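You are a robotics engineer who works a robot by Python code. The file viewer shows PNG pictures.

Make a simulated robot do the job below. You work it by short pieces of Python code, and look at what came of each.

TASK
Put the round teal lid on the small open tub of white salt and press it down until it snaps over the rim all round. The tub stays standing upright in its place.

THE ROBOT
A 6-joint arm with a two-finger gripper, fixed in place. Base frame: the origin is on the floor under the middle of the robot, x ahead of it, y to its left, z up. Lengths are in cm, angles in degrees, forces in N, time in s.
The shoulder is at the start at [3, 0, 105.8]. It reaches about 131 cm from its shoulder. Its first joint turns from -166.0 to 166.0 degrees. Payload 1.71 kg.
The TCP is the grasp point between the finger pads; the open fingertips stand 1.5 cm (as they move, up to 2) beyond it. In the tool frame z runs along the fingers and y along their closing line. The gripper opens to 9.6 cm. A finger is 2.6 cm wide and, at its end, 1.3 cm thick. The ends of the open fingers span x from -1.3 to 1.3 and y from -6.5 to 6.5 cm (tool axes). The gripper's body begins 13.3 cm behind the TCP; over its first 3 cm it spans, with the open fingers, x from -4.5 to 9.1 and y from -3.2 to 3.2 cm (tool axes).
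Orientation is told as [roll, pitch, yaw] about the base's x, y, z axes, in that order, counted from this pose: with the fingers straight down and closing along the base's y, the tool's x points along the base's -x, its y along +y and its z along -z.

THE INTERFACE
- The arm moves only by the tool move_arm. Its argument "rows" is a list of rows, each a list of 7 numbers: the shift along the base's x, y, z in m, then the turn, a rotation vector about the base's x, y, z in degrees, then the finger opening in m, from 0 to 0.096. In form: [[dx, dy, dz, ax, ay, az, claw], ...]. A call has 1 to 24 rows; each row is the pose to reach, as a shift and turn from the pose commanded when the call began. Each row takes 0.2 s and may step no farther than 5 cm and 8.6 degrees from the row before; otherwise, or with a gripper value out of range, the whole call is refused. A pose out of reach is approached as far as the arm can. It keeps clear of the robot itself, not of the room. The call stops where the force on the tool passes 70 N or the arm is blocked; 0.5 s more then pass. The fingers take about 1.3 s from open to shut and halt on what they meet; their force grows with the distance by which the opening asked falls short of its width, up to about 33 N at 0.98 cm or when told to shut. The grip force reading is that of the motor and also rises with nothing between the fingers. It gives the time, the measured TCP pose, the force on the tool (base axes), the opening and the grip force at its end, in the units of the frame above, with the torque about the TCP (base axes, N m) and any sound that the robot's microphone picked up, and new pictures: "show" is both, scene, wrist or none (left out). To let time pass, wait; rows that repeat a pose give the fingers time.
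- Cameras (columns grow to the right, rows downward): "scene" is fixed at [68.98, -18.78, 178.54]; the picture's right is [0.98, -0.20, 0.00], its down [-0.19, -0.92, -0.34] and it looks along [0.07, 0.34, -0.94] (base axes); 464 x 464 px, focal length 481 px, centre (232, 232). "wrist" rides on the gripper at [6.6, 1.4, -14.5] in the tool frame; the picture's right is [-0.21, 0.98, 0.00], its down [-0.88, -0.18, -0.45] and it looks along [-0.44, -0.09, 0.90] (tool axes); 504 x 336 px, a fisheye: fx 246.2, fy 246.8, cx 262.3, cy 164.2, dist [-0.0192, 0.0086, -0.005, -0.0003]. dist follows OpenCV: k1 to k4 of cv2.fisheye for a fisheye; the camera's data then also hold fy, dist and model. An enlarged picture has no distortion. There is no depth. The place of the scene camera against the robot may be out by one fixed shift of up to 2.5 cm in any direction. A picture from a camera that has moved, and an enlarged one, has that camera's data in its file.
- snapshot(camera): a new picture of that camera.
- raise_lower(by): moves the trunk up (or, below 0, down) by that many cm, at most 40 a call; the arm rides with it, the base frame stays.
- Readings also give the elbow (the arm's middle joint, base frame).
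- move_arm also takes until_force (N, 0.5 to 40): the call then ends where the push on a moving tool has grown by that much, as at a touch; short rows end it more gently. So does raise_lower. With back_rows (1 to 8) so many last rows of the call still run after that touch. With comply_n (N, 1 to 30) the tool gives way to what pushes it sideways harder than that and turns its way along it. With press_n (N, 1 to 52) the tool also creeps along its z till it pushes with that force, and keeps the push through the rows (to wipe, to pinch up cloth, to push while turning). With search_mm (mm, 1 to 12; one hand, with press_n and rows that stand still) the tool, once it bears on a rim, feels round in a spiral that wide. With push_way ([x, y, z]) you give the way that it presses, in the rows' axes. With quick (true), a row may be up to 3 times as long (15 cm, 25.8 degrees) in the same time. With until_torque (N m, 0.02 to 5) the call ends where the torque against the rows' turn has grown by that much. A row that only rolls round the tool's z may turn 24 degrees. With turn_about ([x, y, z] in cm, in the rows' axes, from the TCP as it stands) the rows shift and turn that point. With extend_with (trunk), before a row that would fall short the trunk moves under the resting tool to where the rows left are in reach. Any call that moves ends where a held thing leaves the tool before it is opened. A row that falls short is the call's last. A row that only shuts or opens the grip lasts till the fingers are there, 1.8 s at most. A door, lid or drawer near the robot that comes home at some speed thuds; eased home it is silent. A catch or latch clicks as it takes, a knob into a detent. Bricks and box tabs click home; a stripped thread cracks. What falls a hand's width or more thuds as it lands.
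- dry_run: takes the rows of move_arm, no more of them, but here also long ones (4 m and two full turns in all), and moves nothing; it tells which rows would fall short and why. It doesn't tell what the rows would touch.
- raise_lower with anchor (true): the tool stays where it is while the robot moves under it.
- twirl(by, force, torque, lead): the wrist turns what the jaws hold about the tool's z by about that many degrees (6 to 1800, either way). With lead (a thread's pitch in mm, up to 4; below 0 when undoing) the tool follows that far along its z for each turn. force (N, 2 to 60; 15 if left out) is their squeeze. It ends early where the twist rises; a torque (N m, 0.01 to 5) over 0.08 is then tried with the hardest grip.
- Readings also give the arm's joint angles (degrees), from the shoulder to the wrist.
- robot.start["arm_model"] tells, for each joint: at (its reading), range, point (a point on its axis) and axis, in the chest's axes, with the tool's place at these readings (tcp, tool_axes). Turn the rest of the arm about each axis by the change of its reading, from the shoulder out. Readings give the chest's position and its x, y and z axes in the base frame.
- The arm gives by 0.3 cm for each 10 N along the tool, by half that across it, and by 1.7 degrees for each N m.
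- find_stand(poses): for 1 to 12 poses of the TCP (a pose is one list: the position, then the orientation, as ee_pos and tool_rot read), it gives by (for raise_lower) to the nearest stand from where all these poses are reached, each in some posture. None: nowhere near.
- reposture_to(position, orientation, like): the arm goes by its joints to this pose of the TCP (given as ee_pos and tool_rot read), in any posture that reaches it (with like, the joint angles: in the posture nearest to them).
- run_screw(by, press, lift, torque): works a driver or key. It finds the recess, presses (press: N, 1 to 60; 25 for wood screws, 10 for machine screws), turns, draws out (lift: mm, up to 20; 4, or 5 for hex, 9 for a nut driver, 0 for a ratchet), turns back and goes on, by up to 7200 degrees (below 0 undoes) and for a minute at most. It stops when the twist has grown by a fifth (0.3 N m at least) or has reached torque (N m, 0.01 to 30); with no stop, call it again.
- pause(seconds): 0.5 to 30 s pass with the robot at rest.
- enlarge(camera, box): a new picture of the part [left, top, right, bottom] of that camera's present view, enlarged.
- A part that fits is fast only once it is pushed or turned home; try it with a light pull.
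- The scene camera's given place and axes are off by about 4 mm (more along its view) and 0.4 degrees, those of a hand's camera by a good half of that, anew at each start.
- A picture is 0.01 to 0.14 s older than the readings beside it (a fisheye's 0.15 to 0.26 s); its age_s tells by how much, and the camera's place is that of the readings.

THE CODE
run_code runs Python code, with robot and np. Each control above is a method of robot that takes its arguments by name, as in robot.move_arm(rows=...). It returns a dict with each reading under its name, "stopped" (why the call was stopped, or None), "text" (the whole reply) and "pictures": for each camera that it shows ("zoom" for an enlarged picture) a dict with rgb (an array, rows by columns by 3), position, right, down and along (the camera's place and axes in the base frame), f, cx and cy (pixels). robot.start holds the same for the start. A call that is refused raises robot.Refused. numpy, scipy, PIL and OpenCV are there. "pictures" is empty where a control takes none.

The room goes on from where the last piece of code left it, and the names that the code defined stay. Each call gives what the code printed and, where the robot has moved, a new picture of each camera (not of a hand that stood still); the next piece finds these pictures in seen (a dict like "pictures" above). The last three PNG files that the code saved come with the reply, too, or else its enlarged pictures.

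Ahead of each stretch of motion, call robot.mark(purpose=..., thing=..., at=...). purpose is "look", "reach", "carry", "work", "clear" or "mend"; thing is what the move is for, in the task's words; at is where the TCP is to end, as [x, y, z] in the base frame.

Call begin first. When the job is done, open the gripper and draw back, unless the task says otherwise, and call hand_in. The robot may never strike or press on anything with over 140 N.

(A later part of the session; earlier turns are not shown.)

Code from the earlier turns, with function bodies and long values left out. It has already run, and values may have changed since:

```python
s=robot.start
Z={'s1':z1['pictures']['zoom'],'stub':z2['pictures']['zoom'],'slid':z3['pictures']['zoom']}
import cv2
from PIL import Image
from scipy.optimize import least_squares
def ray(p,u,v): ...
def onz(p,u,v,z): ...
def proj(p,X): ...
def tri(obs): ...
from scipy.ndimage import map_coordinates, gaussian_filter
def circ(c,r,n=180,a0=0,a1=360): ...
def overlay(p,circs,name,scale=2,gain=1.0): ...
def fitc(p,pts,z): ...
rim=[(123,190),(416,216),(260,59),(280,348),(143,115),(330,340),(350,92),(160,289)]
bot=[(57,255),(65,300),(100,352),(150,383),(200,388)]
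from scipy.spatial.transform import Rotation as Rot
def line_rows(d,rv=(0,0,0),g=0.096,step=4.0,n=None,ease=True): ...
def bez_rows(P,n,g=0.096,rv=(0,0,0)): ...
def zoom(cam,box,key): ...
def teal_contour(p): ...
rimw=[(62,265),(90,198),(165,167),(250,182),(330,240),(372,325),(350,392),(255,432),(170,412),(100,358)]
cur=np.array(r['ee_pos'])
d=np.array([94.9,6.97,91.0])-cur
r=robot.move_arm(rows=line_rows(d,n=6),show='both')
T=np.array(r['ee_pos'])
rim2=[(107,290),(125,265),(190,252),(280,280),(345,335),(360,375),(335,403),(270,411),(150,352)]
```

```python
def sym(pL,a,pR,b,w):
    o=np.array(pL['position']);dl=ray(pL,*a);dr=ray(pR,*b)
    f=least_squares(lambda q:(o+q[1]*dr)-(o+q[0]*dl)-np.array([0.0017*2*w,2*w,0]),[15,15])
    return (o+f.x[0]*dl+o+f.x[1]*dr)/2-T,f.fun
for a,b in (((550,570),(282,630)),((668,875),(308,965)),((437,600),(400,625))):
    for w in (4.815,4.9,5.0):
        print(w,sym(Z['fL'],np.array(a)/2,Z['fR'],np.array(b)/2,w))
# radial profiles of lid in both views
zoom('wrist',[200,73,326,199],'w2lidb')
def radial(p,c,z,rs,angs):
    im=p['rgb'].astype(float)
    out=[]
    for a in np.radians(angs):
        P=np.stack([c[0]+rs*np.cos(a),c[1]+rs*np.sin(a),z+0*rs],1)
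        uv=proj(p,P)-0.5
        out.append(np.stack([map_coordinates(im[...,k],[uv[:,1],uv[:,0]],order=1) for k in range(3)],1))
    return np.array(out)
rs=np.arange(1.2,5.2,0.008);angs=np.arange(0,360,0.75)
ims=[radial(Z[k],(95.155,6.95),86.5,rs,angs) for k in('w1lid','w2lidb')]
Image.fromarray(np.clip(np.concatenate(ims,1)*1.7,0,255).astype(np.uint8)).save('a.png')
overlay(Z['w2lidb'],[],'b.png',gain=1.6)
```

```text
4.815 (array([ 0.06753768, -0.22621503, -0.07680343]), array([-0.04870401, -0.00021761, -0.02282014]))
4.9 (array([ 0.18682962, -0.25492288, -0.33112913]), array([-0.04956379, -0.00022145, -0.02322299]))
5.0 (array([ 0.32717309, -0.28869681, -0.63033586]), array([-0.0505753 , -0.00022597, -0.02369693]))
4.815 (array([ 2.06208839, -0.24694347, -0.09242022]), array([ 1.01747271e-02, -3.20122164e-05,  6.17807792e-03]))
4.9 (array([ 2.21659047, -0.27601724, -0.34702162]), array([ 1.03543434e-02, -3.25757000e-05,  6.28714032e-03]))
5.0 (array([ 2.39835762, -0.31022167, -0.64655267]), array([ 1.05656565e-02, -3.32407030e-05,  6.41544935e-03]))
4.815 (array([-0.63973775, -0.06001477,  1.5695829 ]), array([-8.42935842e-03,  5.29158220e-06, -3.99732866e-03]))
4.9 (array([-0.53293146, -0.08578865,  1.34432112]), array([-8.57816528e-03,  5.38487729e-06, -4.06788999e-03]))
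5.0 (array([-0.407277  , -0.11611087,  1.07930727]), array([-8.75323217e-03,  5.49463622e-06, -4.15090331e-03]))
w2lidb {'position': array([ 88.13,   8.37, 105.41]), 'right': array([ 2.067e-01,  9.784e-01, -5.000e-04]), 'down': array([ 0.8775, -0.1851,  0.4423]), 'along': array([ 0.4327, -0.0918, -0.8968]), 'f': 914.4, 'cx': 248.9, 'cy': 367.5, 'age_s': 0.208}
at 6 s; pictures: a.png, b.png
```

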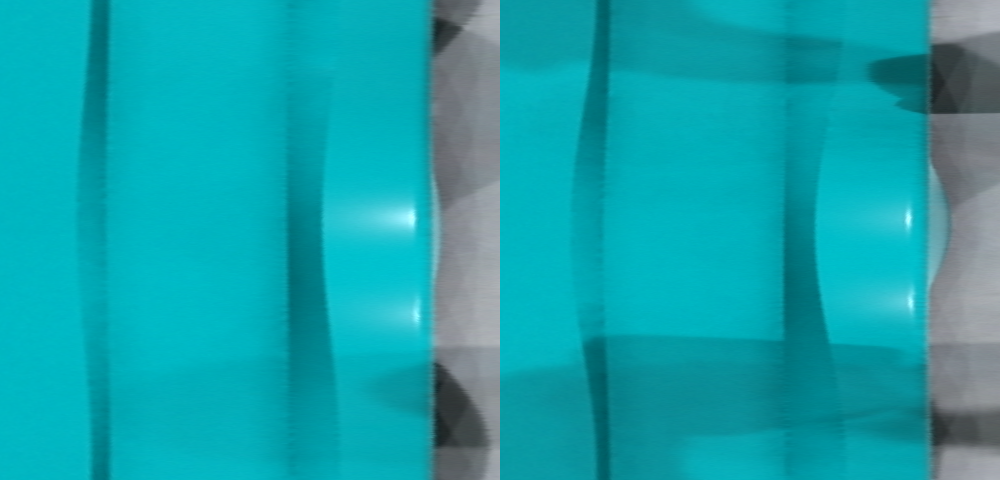

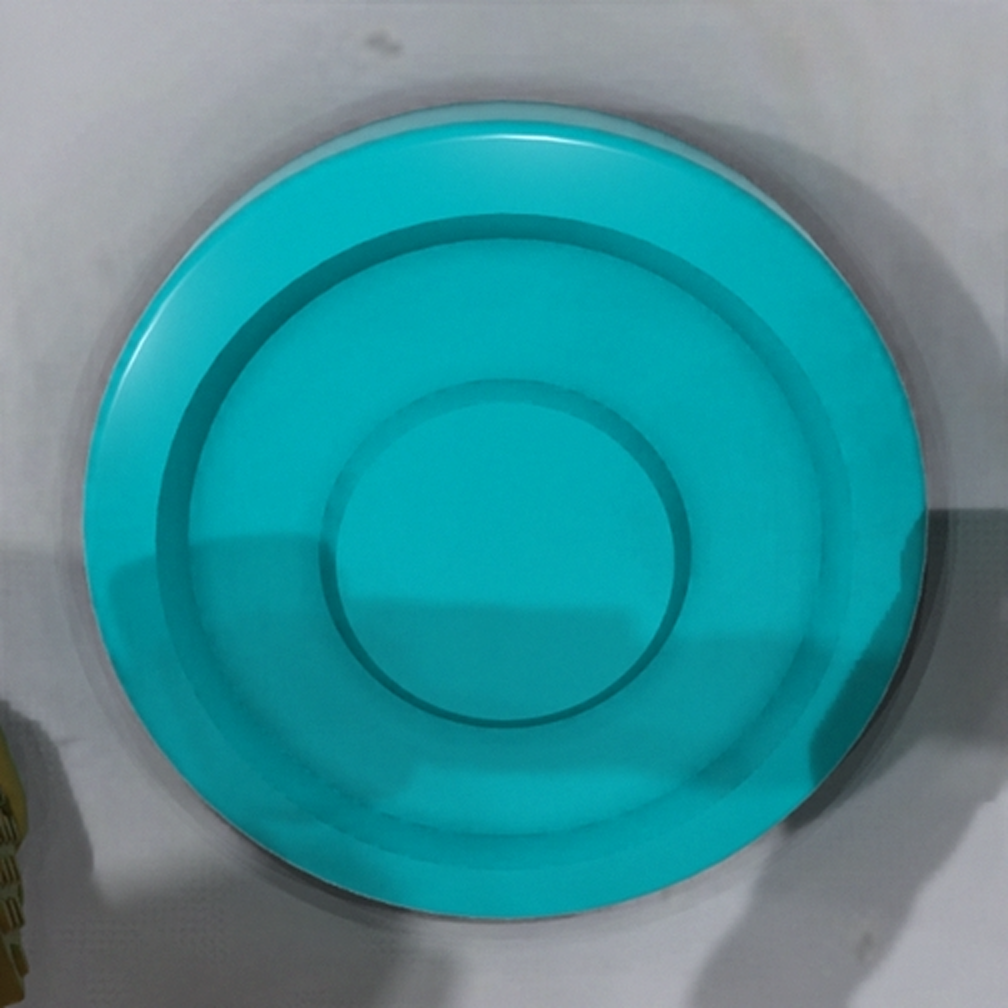

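```python
print('near edge',sym(Z['fL'],np.array((550,350))/2,Z['fR'],np.array((293,425))/2,4.815))
sp=[[('w2lidb',(383,44)),('w1lid',(400,75)),('w0lid',(447,234))],[('w2lidb',(866,942)),('w1lid',(836,937)),('w0lid',(752,589))]]
for o in sp:
    ob=[(Z[k],u/2,v/2) for k,(u,v) in o]
    print(tri(ob[:2]),tri(ob))
rim2=np.array([(178,435),(200,378),(270,328),(345,317),(440,324),(600,378),(700,440),(780,525),(813,610),(780,680),(650,724),(560,716),(205,515)])/2
rim1=np.array([(123,530),(135,460),(185,390),(270,342),(340,331),(440,343),(540,381),(660,476),(730,590),(746,670),(700,785),(620,845),(510,866),(400,851),(300,804),(200,718),(140,620)])/2
for z in (96,96.2,96.4,96.6): print(z,fitc(Z['w2tubb'],rim2,z),fitc(Z['w1tub'],rim1,z))
bot1=np.array([(690,187),(760,194),(850,243),(915,330),(933,400),(925,455)])/2
for z in (84.5,85,85.5,86): print(z,fitc(Z['w1tub'],bot1,z))
# lid skirt bottom, near side
b2=np.array([(510,101),(400,113),(300,157),(620,114),(700,155)])/2
for u,v in b2:
    print([round(np.linalg.norm(onz(Z['w2lidb'],u,v,z)[:2]-[95.155,6.96]),2) for z in (84.5,85,85.5)])
b0=np.array([(515,254),(420,267),(620,268),(330,333),(715,335)])/2
t0=np.array([(293,465),(350,564),(520,613),(680,562),(737,470)])/2
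for z in (85,85.5,86,86.5,87,87.5): print(z,fitc(Z['w0lid'],b0,z),fitc(Z['w0lid'],t0,z))
```

```text
near edge (array([-0.9212765 ,  0.01225392, -0.50277109]), array([ 0.03379524, -0.00019402,  0.01316168]))
(array([89.73114319,  6.81870878, 85.89745899]), [np.float64(0.028702897194818465), np.float64(0.0287028971948273)]) (array([89.72976934,  6.80552194, 85.85200386]), [np.float64(0.03957642491384345), np.float64(0.01830852530839725), np.float64(0.022321351288670386)])
(array([102.08197156,  10.40514041,  84.81461711]), [np.float64(0.013476540040877776), np.float64(0.013476540040873635)]) (array([101.51419146,  10.30041964,  85.88629749]), [np.float64(0.13300968142806024), np.float64(0.10200077757131147), np.float64(0.04366542898721534)])
96 (array([96.24623014, -8.10053529,  4.47267716]), np.float64(0.05101871532407287)) (array([95.98237621, -7.74456111,  4.37766874]), np.float64(0.07413689496171205))
96.2 (array([96.0737279 , -7.75047078,  4.37761494]), np.float64(0.04993436419800368)) (array([95.91032762, -7.58418917,  4.33313498]), np.float64(0.07338270474080133))
96.4 (array([95.90122567, -7.40040627,  4.28255273]), np.float64(0.04885001319236437)) (array([95.83827903, -7.42381724,  4.28860122]), np.float64(0.07262851456903707))
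96.6 (array([95.72872343, -7.05034176,  4.18749051]), np.float64(0.04776566220178946)) (array([95.76623044, -7.26344531,  4.24406746]), np.float64(0.0718743244173492))
84.5 (array([96.06228496, -7.87105636,  4.13797105]), np.float64(0.02078320869024264))
85 (array([95.94735741, -7.61606508,  4.07157228]), np.float64(0.020449717124544797))
85.5 (array([95.83242986, -7.36107381,  4.00517352]), np.float64(0.020116224998813603))
86 (array([95.71750231, -7.10608253,  3.93877475]), np.float64(0.01978273326170754))
[np.float64(4.55), np.float64(4.61), np.float64(4.67)]
[np.float64(4.57), np.float64(4.63), np.float64(4.68)]
[np.float64(4.56), np.float64(4.6), np.float64(4.64)]
[np.float64(4.59), np.float64(4.64), np.float64(4.7)]
[np.float64(4.52), np.float64(4.57), np.float64(4.61)]
85 (array([95.90023469,  6.69108931,  4.51639263]), np.float64(0.056474234998302286)) (array([97.91231856,  5.79957883,  4.74481804]), np.float64(0.10846007960525839))
85.5 (array([95.27799964,  6.9147701 ,  4.4648474 ]), np.float64(0.055829699154992696)) (array([97.26711976,  6.03343436,  4.69066582]), np.float64(0.10722223353879201))
86 (array([94.6557646 ,  7.13845089,  4.41330218]), np.float64(0.055185163158990136)) (array([96.62192096,  6.26728988,  4.63651359]), np.float64(0.10598438716016467))
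86.5 (array([94.03352955,  7.36213168,  4.36175695]), np.float64(0.05454062734760967)) (array([95.97672217,  6.50114541,  4.58236136]), np.float64(0.10474654110380843))
87 (array([93.41129451,  7.58581247,  4.31021173]), np.float64(0.05389609143282659)) (array([95.33152337,  6.73500093,  4.52820914]), np.float64(0.10350869502610482))
87.5 (array([92.78905946,  7.80949325,  4.2586665 ]), np.float64(0.05325155557687289)) (array([94.68632457,  6.96885646,  4.47405691]), np.float64(0.10227084910699968))
at 6 s; pictures: none, as the robot has not moved
```

```python
cur=np.array(r['ee_pos'])
d=np.array([95.0,6.98,87.35])-cur
r=robot.move_arm(rows=line_rows(d,n=5),until_force=5,show='both');print(r['text'])
Z['w3']=r['pictures']['wrist']
zoom('wrist',[165,55,365,255],'w3lid')
Z['w3lid']['c']=teal_contour(Z['w3lid'])
for z in (86.5,87,87.5):
    print(z,fitc(Z['w3lid'],Z['w3lid']['c'],z))
```

```text
time: 8.7
ee_pos: [94.93, 7.06, 87.43]
tool_rot: [0.0, 0.0, -0.1]
ft_force: [0.7, -0.1, 2.1]
wrist_torque: [0.01, 0.01, -0.02]
grip_width: 9.63
grasp_force: 0.0
joint angles: [-4.5, 52.9, 0.0, 118.1, -0.1, 89.2, 4.4]
elbow: [42.63, 3.07, 135.95]
joints allow a turn about the tool's z of: [160.0, -170.0]
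trunk travel left (down, up): [-22.5, 16.5]
chest position: [1.7, -0.03, 105.6]
chest axes: [[0.9999, -0.0001, -0.0159], [0.0001, 1.0, 0.0], [0.0159, 0.0, 0.9999]]
stopped in row 5: the force on the tool changed by as much as was asked; the commanded pose now lies on the row's line, as far along as the tool got
w3lid {'position': array([ 88.3 ,   8.44, 101.97]), 'right': array([2.044e-01, 9.789e-01, 8.000e-04]), 'down': array([ 0.8767, -0.1835,  0.4446]), 'along': array([ 0.4354, -0.0902, -0.8957]), 'f': 539.7, 'cx': 244.0, 'cy': 277.8, 'age_s': 0.202}
86.5 (array([95.35243628,  6.95348093,  4.7264766 ]), np.float64(0.12481346632555024))
87 (array([95.12449716,  7.00152615,  4.57371394]), np.float64(0.12077941762671074))
87.5 (array([94.89655804,  7.04957136,  4.42095128]), np.float64(0.1167453689314506))
at 9 s; pictures: scene, wrist, 025_zoom.png
```

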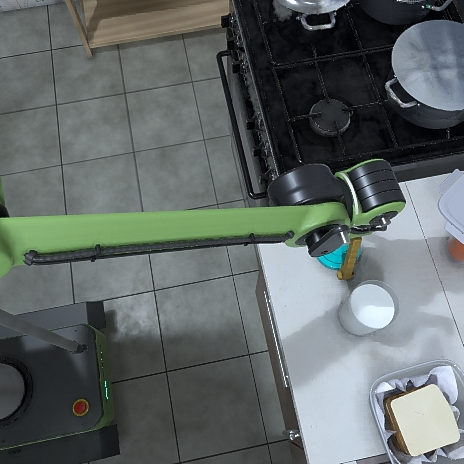

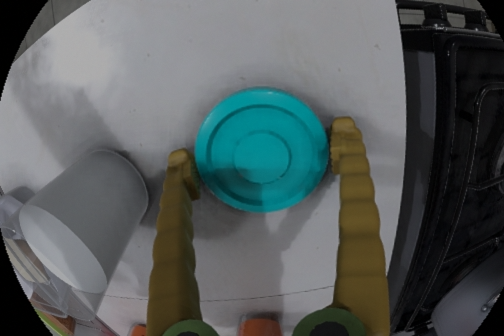

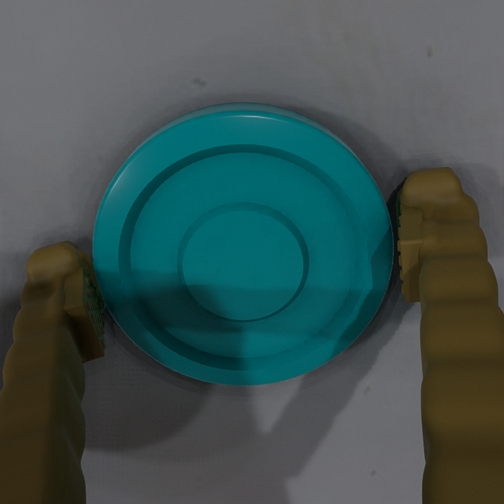

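```python
G=0.079
r=robot.move_arm(rows=[[0,0,0.0012,0,0,0,0.090],[0,0,0.0015,0,0,0,G],[0,0,0.0015,0,0,0,G]],show='both');print(r['text'])
zoom('wrist',[165,55,365,255],'w4lid')
Z['w4lid']['c']=teal_contour(Z['w4lid'])
for z in (86.5,87,87.5):
    print(z,fitc(Z['w4lid'],Z['w4lid']['c'],z))
```

```text
time: 9.7
ee_pos: [95.03, 7.03, 87.55]
tool_rot: [0.0, 0.1, -0.1]
ft_force: [1.1, -0.2, 0.6]
wrist_torque: [0.02, -0.04, 0.0]
grip_width: 9.17
grasp_force: 32.5
joint angles: [-4.5, 53.0, 0.0, 117.9, -0.1, 89.3, 4.4]
elbow: [42.82, 2.97, 135.46]
joints allow a turn about the tool's z of: [160.0, -170.0]
trunk travel left (down, up): [-22.5, 16.5]
chest position: [1.7, -0.03, 105.6]
chest axes: [[0.9999, -0.0001, -0.0159], [0.0001, 1.0, 0.0], [0.0159, 0.0, 0.9999]]
w4lid {'position': array([ 88.4 ,   8.36, 102.12]), 'right': array([ 2.061e-01,  9.786e-01, -5.000e-04]), 'down': array([ 0.8777, -0.1846,  0.4421]), 'along': array([ 0.4325, -0.0916, -0.897 ]), 'f': 539.7, 'cx': 244.0, 'cy': 277.8, 'age_s': 0.209}
86.5 (array([95.38747671,  6.87856567,  4.73497496]), np.float64(0.20465474757975333))
87 (array([95.16380588,  6.92598674,  4.58340726]), np.float64(0.19810369933534044))
87.5 (array([94.94013505,  6.97340781,  4.43183956]), np.float64(0.19155265107156882))
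at 10 s; pictures: scene, wrist, 028_zoom.png
```

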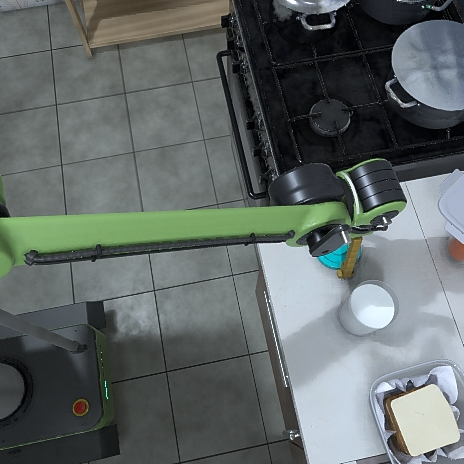

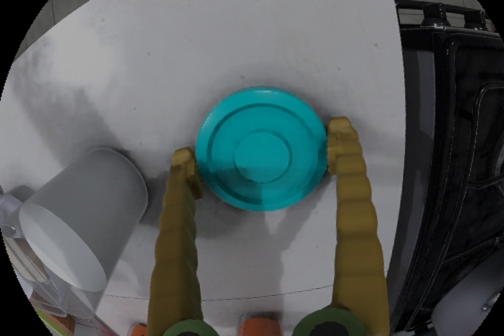

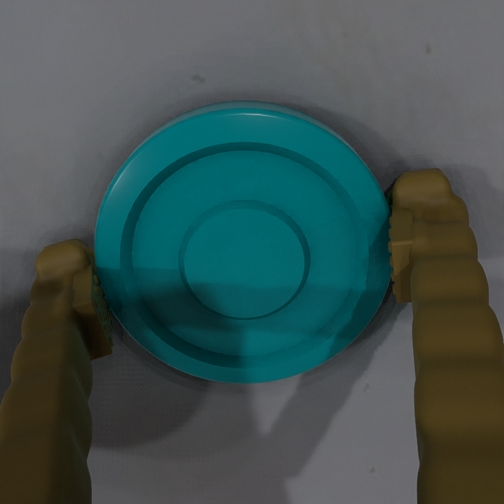

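```python
r4=r
cur=np.array(r['ee_pos'])
robot.mark(purpose='carry',thing='round teal lid',at=[95.8,-7.35,98.0])
rows=bez_rows([cur,cur+[0,0,12],[95.1,6.5,102.5],[95.4,0.5,102.5]],10,g=G)
print(np.round(np.array(rows)[:,:3]*100+cur,1))
r=robot.move_arm(rows=rows,show='both');print(r['text'])
r5=r
zoom('wrist',[165,55,365,255],'w5lid')
zoom('wrist',[100,60,260,220],'w5tub')
zoom('scene',[325,240,425,340],'s5');
```

```text
[[ 95.    7.   88.1]
 [ 95.    7.   89.5]
 [ 95.    7.   91.6]
 [ 95.    6.9  94.2]
 [ 95.1   6.6  97. ]
 [ 95.1   6.   99.7]
 [ 95.2   4.4 101.6]
 [ 95.3   2.4 102.4]
 [ 95.4   1.  102.5]
 [ 95.4   0.5 102.5]]
time: 12.1
ee_pos: [95.27, 0.59, 102.37]
tool_rot: [0.0, 0.1, -0.1]
ft_force: [0.7, -0.3, -1.2]
wrist_torque: [-0.02, -0.02, 0.0]
grip_width: 9.17
grasp_force: 32.9
joint angles: [-0.3, 45.7, 0.0, 104.4, 0.0, 89.3, 0.3]
elbow: [38.63, 0.28, 140.5]
joints allow a turn about the tool's z of: [170.0, -170.0]
trunk travel left (down, up): [-22.5, 16.5]
chest position: [1.7, -0.03, 105.6]
chest axes: [[0.9999, 0.0, -0.0159], [0.0, 1.0, 0.0], [0.0159, 0.0, 0.9999]]
w5lid {'position': array([ 88.73,   1.93, 117.  ]), 'right': array([2.059e-01, 9.785e-01, 7.000e-04]), 'down': array([ 0.8781, -0.1851,  0.4412]), 'along': array([ 0.4319, -0.0902, -0.8974]), 'f': 539.7, 'cx': 244.0, 'cy': 277.8, 'age_s': 0.193}
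w5tub {'position': array([ 88.73,   1.93, 117.  ]), 'right': array([2.059e-01, 9.785e-01, 7.000e-04]), 'down': array([ 0.8781, -0.1851,  0.4412]), 'along': array([ 0.4319, -0.0902, -0.8974]), 'f': 598.8, 'cx': 509.3, 'cy': 332.9, 'age_s': 0.193}
s5 {'position': array([ 68.98, -18.78, 178.54]), 'right': array([ 0.9795, -0.2013,  0.    ]), 'down': array([-0.1891, -0.9202, -0.3428]), 'along': array([ 0.069 ,  0.3358, -0.9394]), 'f': 2231.0, 'cx': -431.5, 'cy': -37.1, 'age_s': 0.073}
at 12 s; pictures: scene, wrist, 031_zoom.png, 032_zoom.png, 033_zoom.png
```

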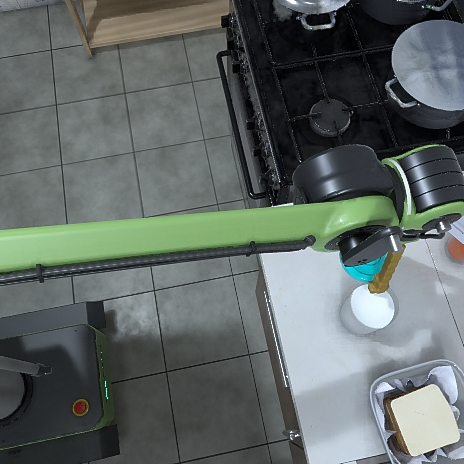

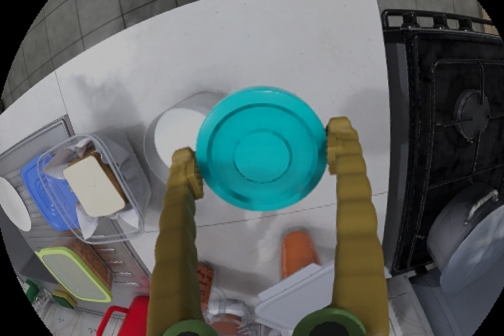

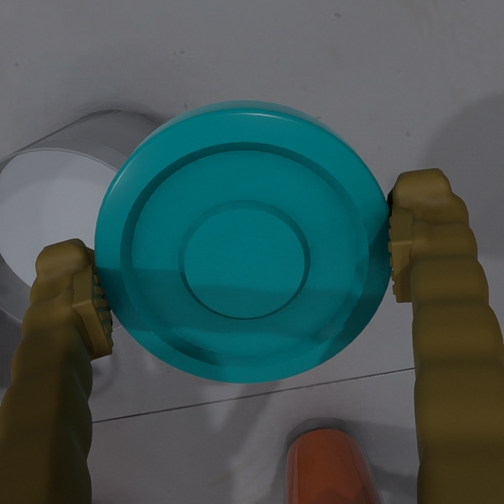

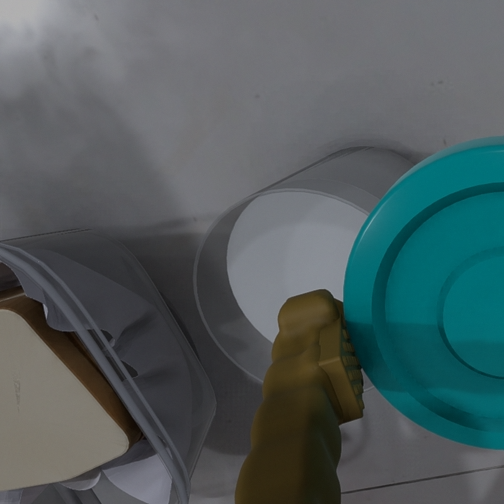

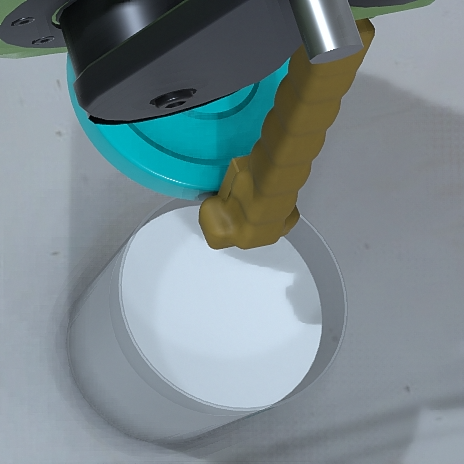

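```python
zoom('wrist',[135,95,225,195],'w5tubb')
overlay(Z['w5tubb'],[(circ([95.85,-7.42,96.4],4.29,60),(255,0,0))],'a.png',gain=1.6)
```

```text
w5tubb {'position': array([ 88.73,   1.93, 117.  ]), 'right': array([2.059e-01, 9.785e-01, 7.000e-04]), 'down': array([ 0.8781, -0.1851,  0.4412]), 'along': array([ 0.4319, -0.0902, -0.8974]), 'f': 1098.2, 'cx': 660.1, 'cy': 351.3, 'age_s': 0.193}
at 12 s; pictures: a.png
```

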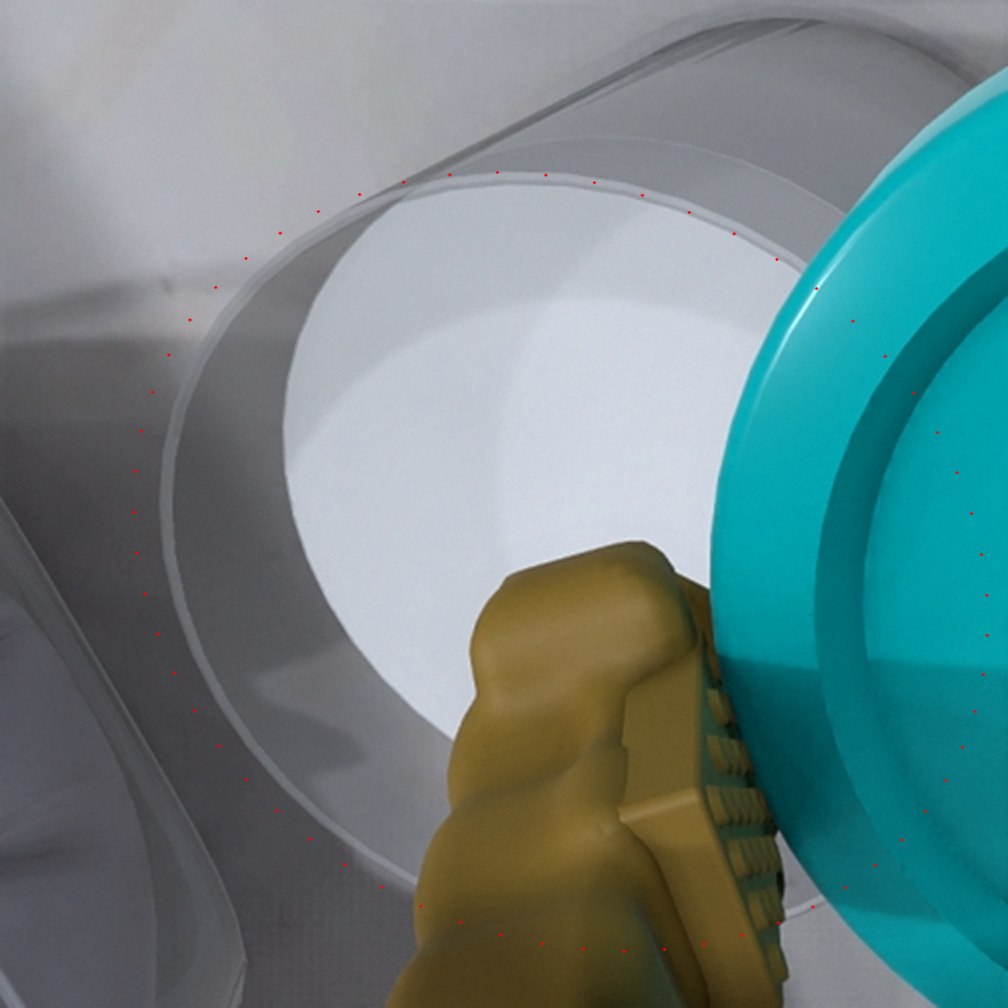

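```python
rim5=np.array([(160,490),(172,415),(200,345),(250,280),(320,222),(400,187),(520,171),(620,182),(720,216),(800,263),(168,580),(195,670),(250,757),(320,831),(410,893),(790,917),(825,904)])/2
for z in (95.8,96,96.2,96.4): print(z,fitc(Z['w5tubb'],rim5,z))
def edges(p,c,r,a0=0,a1=360,n=90,w=0.15,sign=0,ch=None):
    im=p['rgb'].astype(float); im=im.mean(2) if ch is None else im@np.array(ch)
    im=gaussian_filter(im,0.8)
    rs=np.linspace(r-w,r+w,61);out=[]
    for a in np.radians(np.linspace(a0,a1,n,endpoint=False)):
        acc=0
        for da in (-0.01,0,0.01):
            P=np.stack([c[0]+rs*np.cos(a+da),c[1]+rs*np.sin(a+da),c[2]+0*rs],1)
            uv=proj(p,P)
            acc=acc+map_coordinates(im,[uv[:,1]-.5,uv[:,0]-.5],order=3,mode='nearest')
        g=np.gradient(acc); g=np.abs(g) if sign==0 else g*sign
        i=np.argmax(g)
        if 1<i<59:
            out.append(proj(p,[c[0]+rs[i]*np.cos(a),c[1]+rs[i]*np.sin(a),c[2]])[0])
    return np.array(out)
def rfit(p,pts,z,tol=0.03):
    P=np.array([onz(p,u,v,z) for u,v in pts])[:,:2]
    q0,_=fitc(p,pts,z)
    f=least_squares(lambda q:np.linalg.norm(P-q[:2],axis=1)-q[2],q0,loss='cauchy',f_scale=0.01)
    k=np.abs(f.fun)<tol
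    return f.x,pts[k]
salt0={'stub':np.array([(465,168),(767,465),(700,637),(300,228),(620,215),(500,708),(225,450)])/2,
'w1tub':np.array([(257,480),(300,352),(460,294),(640,352),(760,480),(610,770),(400,710),(290,595)])/2,
'w2tubb':np.array([(386,345),(550,231),(760,300),(891,480),(750,588),(550,540),(430,440)])/2,
'w5tubb':np.array([(283,430),(330,275),(600,137),(800,188),(345,630),(445,738)])/2}
SALT={}
for k,pts in salt0.items():
    q,e=fitc(Z[k],pts,93.3)
    E=edges(Z[k],(q[0],q[1],93.3),q[2],w=0.1,sign=-1,n=120)
    q2,E=rfit(Z[k],E,93.3);SALT[k]=E;print(k,q,e,q2,len(E))
RIM={}
for k,pts in (('stub',np.array(rim)),('w1tub',rim1),('w2tubb',rim2),('w5tubb',rim5)):
    q,e=fitc(Z[k],pts,96.3)
    E=edges(Z[k],(q[0],q[1],96.3),q[2],w=0.07,sign=-1,n=120)
    q2,E=rfit(Z[k],E,96.3);RIM[k]=E;print(k,q,e,q2,len(E))
ims=[]
for k in RIM:
    im=cv2.resize(np.clip(Z[k]['rgb']*(1.0 if k=='stub' else 1.6),0,255).astype(np.uint8),(504,504));sc=504/Z[k]['rgb'].shape[0]
    for E,col in((SALT[k],(0,0,255)),(RIM[k],(255,0,0))):
        for u,v in E: cv2.circle(im,(int(u*sc),int(v*sc)),1,col,-1)
    ims.append(im)
Image.fromarray(np.concatenate([np.concatenate(ims[:2],1),np.concatenate(ims[2:],1)],0)).save('a.png')
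```

```text
95.8 (array([96.08547984, -7.47558011,  4.38547197]), np.float64(0.06256857445928077))
96 (array([96.01608852, -7.38684823,  4.34409959]), np.float64(0.06197830491436118))
96.2 (array([95.9466972 , -7.29811634,  4.30272722]), np.float64(0.06138803533955439))
96.4 (array([95.87730588, -7.20938445,  4.26135484]), np.float64(0.060797765752581334))
stub [96.79118709 -7.20487588  4.082262  ] 0.029771670876235667 [96.7693633  -7.21108271  4.08861356] 92
w1tub [96.02847291 -7.87190765  4.22072166] 0.0371285637874319 [96.03581294 -7.82101926  4.23328124] 101
w2tubb [96.29984245 -8.20020557  4.30642415] 0.058892056976940665 [96.30126877 -8.21883938  4.33303522] 118
w5tubb [96.09023755 -7.42072158  4.19737408] 0.013025591966576044 [96.06120132 -7.41145589  4.19014907] 68
stub [96.5792496  -7.27941789  4.23633849] 0.028495939150258387 [96.566253   -7.29640021  4.22187928] 110
w1tub [95.87430333 -7.50400321  4.3108681 ] 0.07300560973580428 [95.86757931 -7.48871671  4.31393799] 88
w2tubb [95.98747679 -7.57543853  4.33008384] 0.04939218876349294 [95.97430381 -7.55054842  4.33073237] 68
w5tubb [95.91200154 -7.25375039  4.28204103] 0.061092900552233154 [95.89689419 -7.2215674   4.27225091] 74
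at 12 s; pictures: a.png
```

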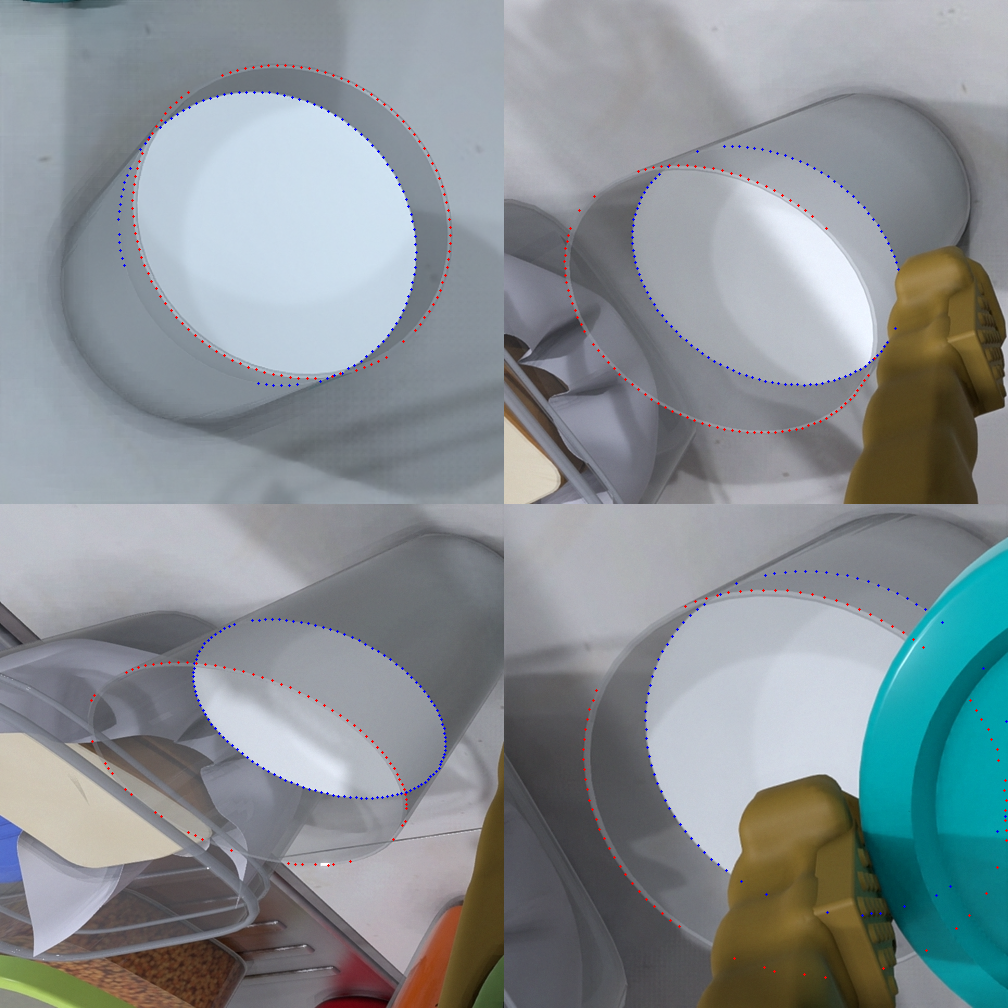

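```python
def lid_pts(k,c=(95.0,6.98),z=87.1):
    p=Z[k];E=teal_contour(p);P=np.array([onz(p,u,v,z) for u,v in E])[:,:2]
    if k=='w5lid': c=(95.35,0.55)
    d=P-np.array(c);d/=np.linalg.norm(d,axis=1)[:,None]
    v=np.array(p['position'])[:2]-P
    keep=(d*v).sum(1)<-0.3
    return rfit(p,E[keep],z,0.04)[1][::3]
LID={k:lid_pts(k) for k in('w0lid','w1lid','w2lidb','w3lid','slid')}
view={'w0lid':'0','w1lid':'1','w1tub':'1','w2lidb':'2','w2tubb':'2','w3lid':'3','w5tubb':'5','w5lid':'5','slid':'s','stub':'s'}
EE={'0':s['ee_pos'],'1':[95.52,6.67,101.25],'2':[94.82,6.97,91.08],'3':[94.93,7.06,87.43],'5':r5['ee_pos']}
SP={'a':[('w2lidb',(383/2,44/2)),('w1lid',(400/2,75/2)),('w0lid',(447/2,234/2)),('w3lid',(198.5,82))],
    'b':[('w2lidb',(866/2,942/2)),('w1lid',(836/2,937/2)),('w0lid',(752/2,589/2)),('w3lid',(367,389))]}
def build(extra=()):
    pass
def BA(RIM,SALT,LID,view,EE,verbose=True):
    vs=sorted(set(view.values())-{'s'})
    def unpack(x):
        o={'tub':x[0:2],'zr':x[2],'rr':x[3],'zs':x[4],'rs':x[5],'lid':x[6:9],'rl':x[9],'zc':x[10],'a':x[11:13],'b':x[13:15],'m':x[15:21],'s':x[21:27]}
        for i,v in enumerate(vs): o[v]=x[27+6*i:33+6*i]
        return o
    def cam(k,o):
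        p=Z[k];v=view[k]
        if v=='s': e=o['s'];pos=np.array(p['position'])+e[:3]
        else:
            e=o['m']+o[v];pos=0.5*(np.array(p['position'])+np.array(EE[v])+[-6.61,1.38,14.5])+e[:3]
        R=Rot.from_rotvec(np.radians(e[3:])).as_matrix()
        return dict(position=pos,right=R@p['right'],down=R@p['down'],along=R@p['along'],f=p['f'],cx=p['cx'],cy=p['cy'])
    def bp(p,E,z):
        d=((E[:,:1]-p['cx'])/p['f'])*p['right']+((E[:,1:]-p['cy'])/p['f'])*p['down']+p['along']
        return (p['position']+d*((z-p['position'][2])/d[:,2:]))[:,:2]
    def res(x):
        o=unpack(x);out=[]
        for D,c,z,rad in((RIM,o['tub'],o['zr'],o['rr']),(SALT,o['tub'],o['zs'],o['rs']),(LID,o['lid'][:2],o['lid'][2],o['rl'])):
            for k,E in D.items():
                sg=0.02 if D is not LID else 0.03
                if k=='w0lid': sg=0.08
                out.append((np.linalg.norm(bp(cam(k,o),E,z)-c,axis=1)-rad)/sg*np.sqrt(min(1,8/len(E))))
        for n,ob in SP.items():
            for k,uv in ob: out.append((bp(cam(k,o),np.array([uv]),o['zc'])[0]-o[n])/(0.1 if k=='w0lid' else 0.04))
        out.append(o['m']/[.2,.08,.25,.25,.25,.25]);out.append(o['s']/[1.5,1.5,1.5,.4,.4,.4])
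        for v in vs: out.append(o[v]/[.05,.05,.07,.1,.1,.1])
        return np.concatenate(out)
    x0=np.r_[95.9,-7.3,96.3,4.28,93.8,4.1,95,7,87.1,4.55,85.6,89.7,6.8,101.6,10.3,np.zeros(12+6*len(vs))]
    f=least_squares(res,x0,loss='soft_l1')
    C=np.linalg.inv(f.jac.T@f.jac);o=unpack(f.x);sd=unpack(np.sqrt(np.diag(C)))
    if verbose:
        print('cost',f.cost)
        for k in o: print(k,np.round(o[k],3),'+-',np.round(sd[k],3))
        for i in range(3):
            g=np.zeros(len(x0));g[i]=1;g[6+i]=-1;print('diff',i,g@f.x,np.sqrt(g@C@g))
    return o,cam
o,cam=BA(RIM,SALT,LID,view,EE)
```

```text
cost 18.340889222037625
tub [95.673 -6.893] +- [0.21  0.122]
zr 96.872 +- 0.268
rr 4.149 +- 0.025
zs 94.456 +- 0.272
rs 3.986 +- 0.024
lid [95.076  6.994 87.019] +- [0.208 0.092 0.285]
rl 4.547 +- 0.028
zc 85.64 +- 0.284
a [89.797  6.812] +- [0.205 0.094]
b [101.705  10.357] +- [0.22  0.101]
m [-0.003 -0.002  0.016  0.054  0.023  0.012] +- [0.198 0.08  0.248 0.092 0.088 0.134]
s [ 0.142  0.737 -0.621 -0.134  0.387  0.105] +- [0.369 0.335 0.509 0.157 0.227 0.231]
0 [-0.004  0.006 -0.008  0.021  0.037  0.022] +- [0.05  0.049 0.067 0.095 0.083 0.093]
1 [ 0.055 -0.02  -0.178  0.016 -0.004  0.004] +- [0.048 0.039 0.077 0.076 0.082 0.082]
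2 [-0.018  0.003  0.109  0.009 -0.044 -0.02 ] +- [0.039 0.035 0.067 0.072 0.081 0.082]
3 [-0.029 -0.016 -0.021 -0.016  0.032 -0.024] +- [0.044 0.038 0.062 0.093 0.098 0.098]
5 [ 0.01   0.029  0.041 -0.022 -0.018  0.019] +- [0.04  0.046 0.073 0.092 0.088 0.1  ]
diff 0 0.5968817248581502 0.04704507028163344
diff 1 -13.886684504697872 0.08446269424767304
diff 2 9.853121871323708 0.08641768153446934
at 12 s; pictures: none, as the robot has not moved
```

```python
cur=np.array(r['ee_pos'])
rows=bez_rows([cur,[95.6,-6.2,102.6],[95.65,-7.0,100.3]],7,g=G)
print(np.round(np.array(rows)[:,:3]*100+cur,1))
r=robot.move_arm(rows=rows,show='both');print(r['text'])
r6=r
zoom('wrist',[165,55,365,255],'w6lid')
zoom('wrist',[200,55,310,135],'w6tub')
zoom('scene',[330,265,410,345],'s6');
```

```text
[[ 9.530e+01  1.000e-01  1.024e+02]
 [ 9.530e+01 -1.100e+00  1.024e+02]
 [ 9.540e+01 -2.700e+00  1.023e+02]
 [ 9.550e+01 -4.400e+00  1.020e+02]
 [ 9.560e+01 -5.900e+00  1.015e+02]
 [ 9.560e+01 -6.800e+00  1.007e+02]
 [ 9.560e+01 -7.000e+00  1.003e+02]]
time: 13.7
ee_pos: [95.71, -6.95, 100.43]
tool_rot: [0.0, 0.1, -0.1]
ft_force: [0.4, -0.2, -0.2]
wrist_torque: [-0.01, 0.0, -0.02]
grip_width: 9.17
grasp_force: 33.2
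joint angles: [4.4, 47.4, 0.0, 105.7, 0.1, 89.3, -4.4]
elbow: [39.28, -2.98, 139.64]
joints allow a turn about the tool's z of: [170.0, -160.0]
trunk travel left (down, up): [-22.5, 16.5]
chest position: [1.71, -0.03, 105.6]
chest axes: [[0.9999, 0.0, -0.016], [0.0, 1.0, 0.0], [0.016, 0.0, 0.9999]]
w6lid {'position': array([ 89.13,  -5.73, 114.97]), 'right': array([ 0.2042,  0.9789, -0.0012]), 'down': array([ 0.8781, -0.1825,  0.4422]), 'along': array([ 0.4328, -0.0914, -0.8969]), 'f': 539.7, 'cx': 244.0, 'cy': 277.8, 'age_s': 0.177}
w6tub {'position': array([ 89.13,  -5.73, 114.97]), 'right': array([ 0.2042,  0.9789, -0.0012]), 'down': array([ 0.8781, -0.1825,  0.4422]), 'along': array([ 0.4328, -0.0914, -0.8969]), 'f': 1028.5, 'cx': 286.5, 'cy': 563.9, 'age_s': 0.177}
s6 {'position': array([ 68.98, -18.78, 178.54]), 'right': array([ 0.9795, -0.2013,  0.    ]), 'down': array([-0.1891, -0.9202, -0.3428]), 'along': array([ 0.069 ,  0.3358, -0.9394]), 'f': 2788.7, 'cx': -568.4, 'cy': -191.4, 'age_s': 0.057}
at 14 s; pictures: scene, wrist, 037_zoom.png, 038_zoom.png, 039_zoom.png
```

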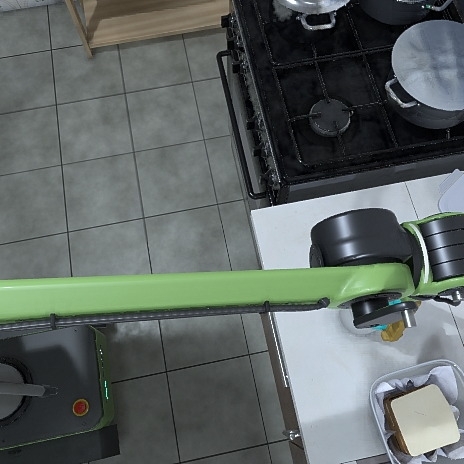

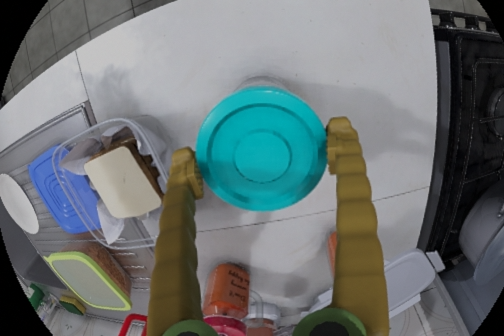

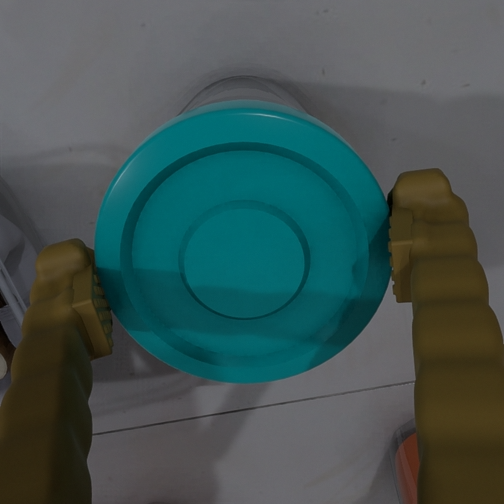

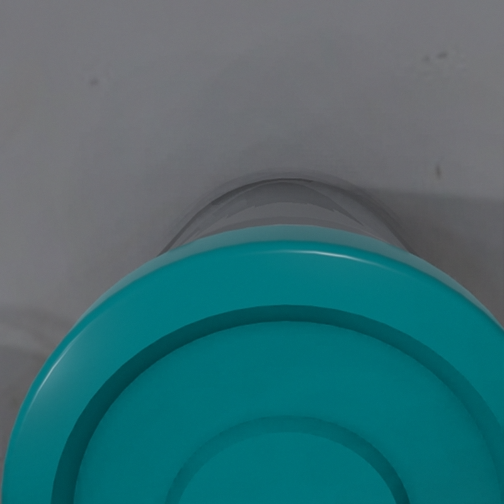

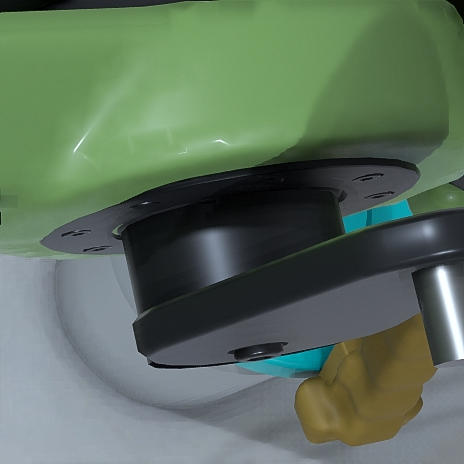

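```python
zoom('wrist',[228,62,292,112],'w6b')
overlay(Z['w6b'],[(circ([95.67,-6.95,85.64],3.97,120),(255,0,0))],'a.png',gain=1.7)
for k in ('w4lid','w5lid','w6lid'):
    p=Z[k];E=teal_contour(p);T_={'w4lid':r4,'w5lid':r5,'w6lid':r6}[k]['ee_pos']
    z=p['position'][2]-15.05
    P=np.array([onz(p,u,v,z) for u,v in E])[:,:2];d=P-T_[:2];d/=np.linalg.norm(d,axis=1)[:,None]
    keep=(d*(np.array(p['position'])[:2]-P)).sum(1)<-0.3
    q,_=rfit(p,E[keep],z,0.04);print(k,q,q[:2]-T_[:2],q[:2]-p['position'][:2])
```

```text
w6b {'position': array([ 89.13,  -5.73, 114.97]), 'right': array([ 0.2042,  0.9789, -0.0012]), 'down': array([ 0.8781, -0.1825,  0.4422]), 'along': array([ 0.4328, -0.0914, -0.8969]), 'f': 1807.8, 'cx': 270.2, 'cy': 847.9, 'age_s': 0.177}
w4lid [95.14950376  6.94416182  4.56285094] [ 0.11950376 -0.08583818] [ 6.74950376 -1.41583818]
w5lid [95.46519489  0.53396855  4.54844674] [ 0.19519489 -0.05603145] [ 6.73519489 -1.39603145]
w6lid [95.88788936 -7.15736626  4.55021956] [ 0.17788936 -0.20736626] [ 6.75788936 -1.42736626]
at 14 s; pictures: a.png
```

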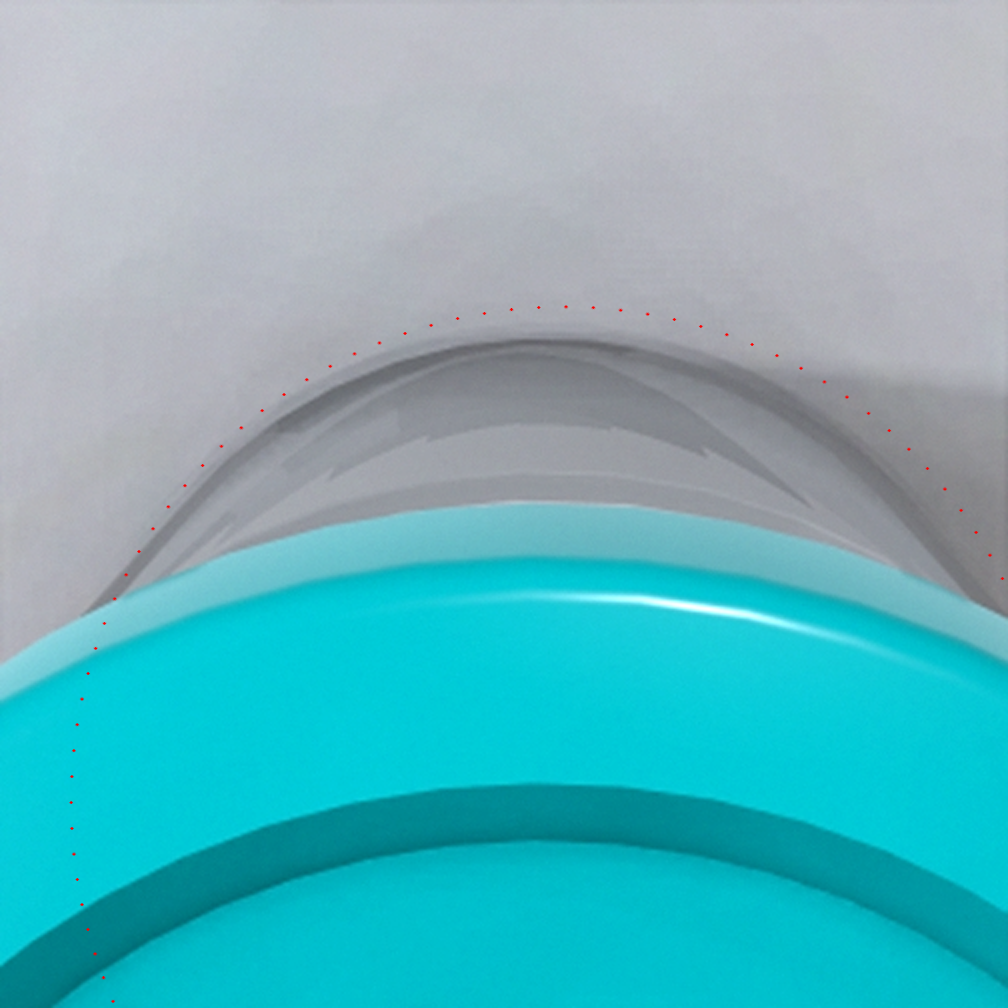

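```python
p=Z['w6b']
b6=np.array([(215,468),(280,418),(340,385),(400,360),(470,344),(540,339),(640,350),(700,366),(760,393),(810,424),(860,463)])/2
q,e=fitc(p,b6,85.7);print('bot',q,e,q[:2]-p['position'][:2])
E=edges(p,(q[0],q[1],85.7),q[2],a0=125,a1=215,w=0.08,sign=1,n=50);q,E=rfit(p,E,85.7);print(q,len(E),q[:2]-p['position'][:2])
s6=np.array([(260,545),(330,507),(430,481),(540,472),(640,479),(740,502),(820,532)])/2
q,e=fitc(p,s6,94.4);print('salt',q,e,q[:2]-p['position'][:2])
Es=edges(p,(q[0],q[1],94.4),q[2],a0=145,a1=195,w=0.05,sign=1,n=40);q,Es=rfit(p,Es,94.4,0.015);print(q,len(Es))
view['w6b']='6';EE['6']=r6['ee_pos']
SALT2=dict(SALT);SALT2['w6b']=Es
# speck c, seen in views 1,5,6
o,cam=BA(RIM,SALT2,LID,view,EE)
c6=cam('w6b',o);print(c6['position'])
print('bot',rfit(c6,E,o['zc']+0.1)[0], fitc(cam('w1tub',o),bot1,o['zc']+0.1), fitc(cam('stub',o),bot,o['zc']+0.1))
view['w6lid']='6'
pl=cam('w6lid',o);El=teal_contour(Z['w6lid']);z=pl['position'][2]-15.05
P=np.array([onz(pl,u,v,z) for u,v in El])[:,:2];d=P-r6['ee_pos'][:2];d/=np.linalg.norm(d,axis=1)[:,None]
keep=(d*(np.array(pl['position'])[:2]-P)).sum(1)<-0.3
print('lid',rfit(pl,El[keep],z,0.04)[0],z)
im=cv2.resize(np.clip(p['rgb']*1.7,0,255).astype(np.uint8),None,fx=2,fy=2,interpolation=cv2.INTER_CUBIC)
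for EE_,col in((Es,(0,0,255)),(E,(255,0,0))):
    for u,v in EE_: cv2.circle(im,(int(u*2),int(v*2)),1,col,-1)
Image.fromarray(im).save('a.png')
```

```text
bot [95.72156162 -7.14058396  3.82680001] 0.008124098122963552 [ 6.59156162 -1.41058396]
[95.76570454 -7.11398289  3.86571441] 45 [ 6.63570454 -1.38398289]
salt [95.26470764 -6.99086026  3.54113641] 0.017324474351499752 [ 6.13470764 -1.26086026]
[95.75718095 -7.12465079  4.03201853] 40
cost 19.028199485442293
tub [95.704 -6.966] +- [0.206 0.106]
zr 96.813 +- 0.262
rr 4.168 +- 0.019
zs 94.386 +- 0.265
rs 4.004 +- 0.019
lid [95.101  6.986 86.934] +- [0.206 0.092 0.276]
rl 4.565 +- 0.024
zc 85.571 +- 0.278
a [89.801  6.807] +- [0.205 0.094]
b [101.741  10.36 ] +- [0.218 0.1  ]
m [-0.001 -0.002  0.009  0.062  0.032  0.005] +- [0.198 0.08  0.247 0.092 0.088 0.125]
s [ 0.06   0.578 -0.317 -0.111  0.39   0.112] +- [0.363 0.301 0.447 0.154 0.226 0.225]
0 [-0.007  0.007 -0.011  0.029  0.05   0.024] +- [0.05  0.05  0.068 0.096 0.086 0.092]
1 [ 0.059 -0.025 -0.142  0.009 -0.004  0.006] +- [0.046 0.039 0.078 0.075 0.082 0.082]
2 [-0.019  0.     0.099  0.005 -0.052 -0.026] +- [0.038 0.035 0.07  0.072 0.082 0.082]
3 [-0.029 -0.019 -0.036 -0.017  0.036 -0.026] +- [0.043 0.038 0.066 0.094 0.1   0.099]
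5 [ 0.012  0.008  0.074 -0.057 -0.025  0.011] +- [0.038 0.038 0.081 0.098 0.086 0.098]
6 [ 0.     0.028 -0.002  0.037  0.     0.011] +- [0.039 0.052 0.07  0.104 0.089 0.1  ]
diff 0 0.6032140442233924 0.044503836800207724
diff 1 -13.95199743309039 0.06444314319568285
diff 2 9.87927188379922 0.08526482284234128
[ 89.11412726  -5.62349916 114.95707283]
bot [95.73635292 -6.95601859  3.86712155] (array([95.8198627 , -7.19318887,  3.96929714]), np.float64(0.01995232696101157)) (array([95.89134595, -6.87095131,  3.91759768]), np.float64(0.022422939085768867))
lid [95.85719772 -7.0172224   4.54981134] 99.90707283332372
at 14 s; pictures: a.png
```

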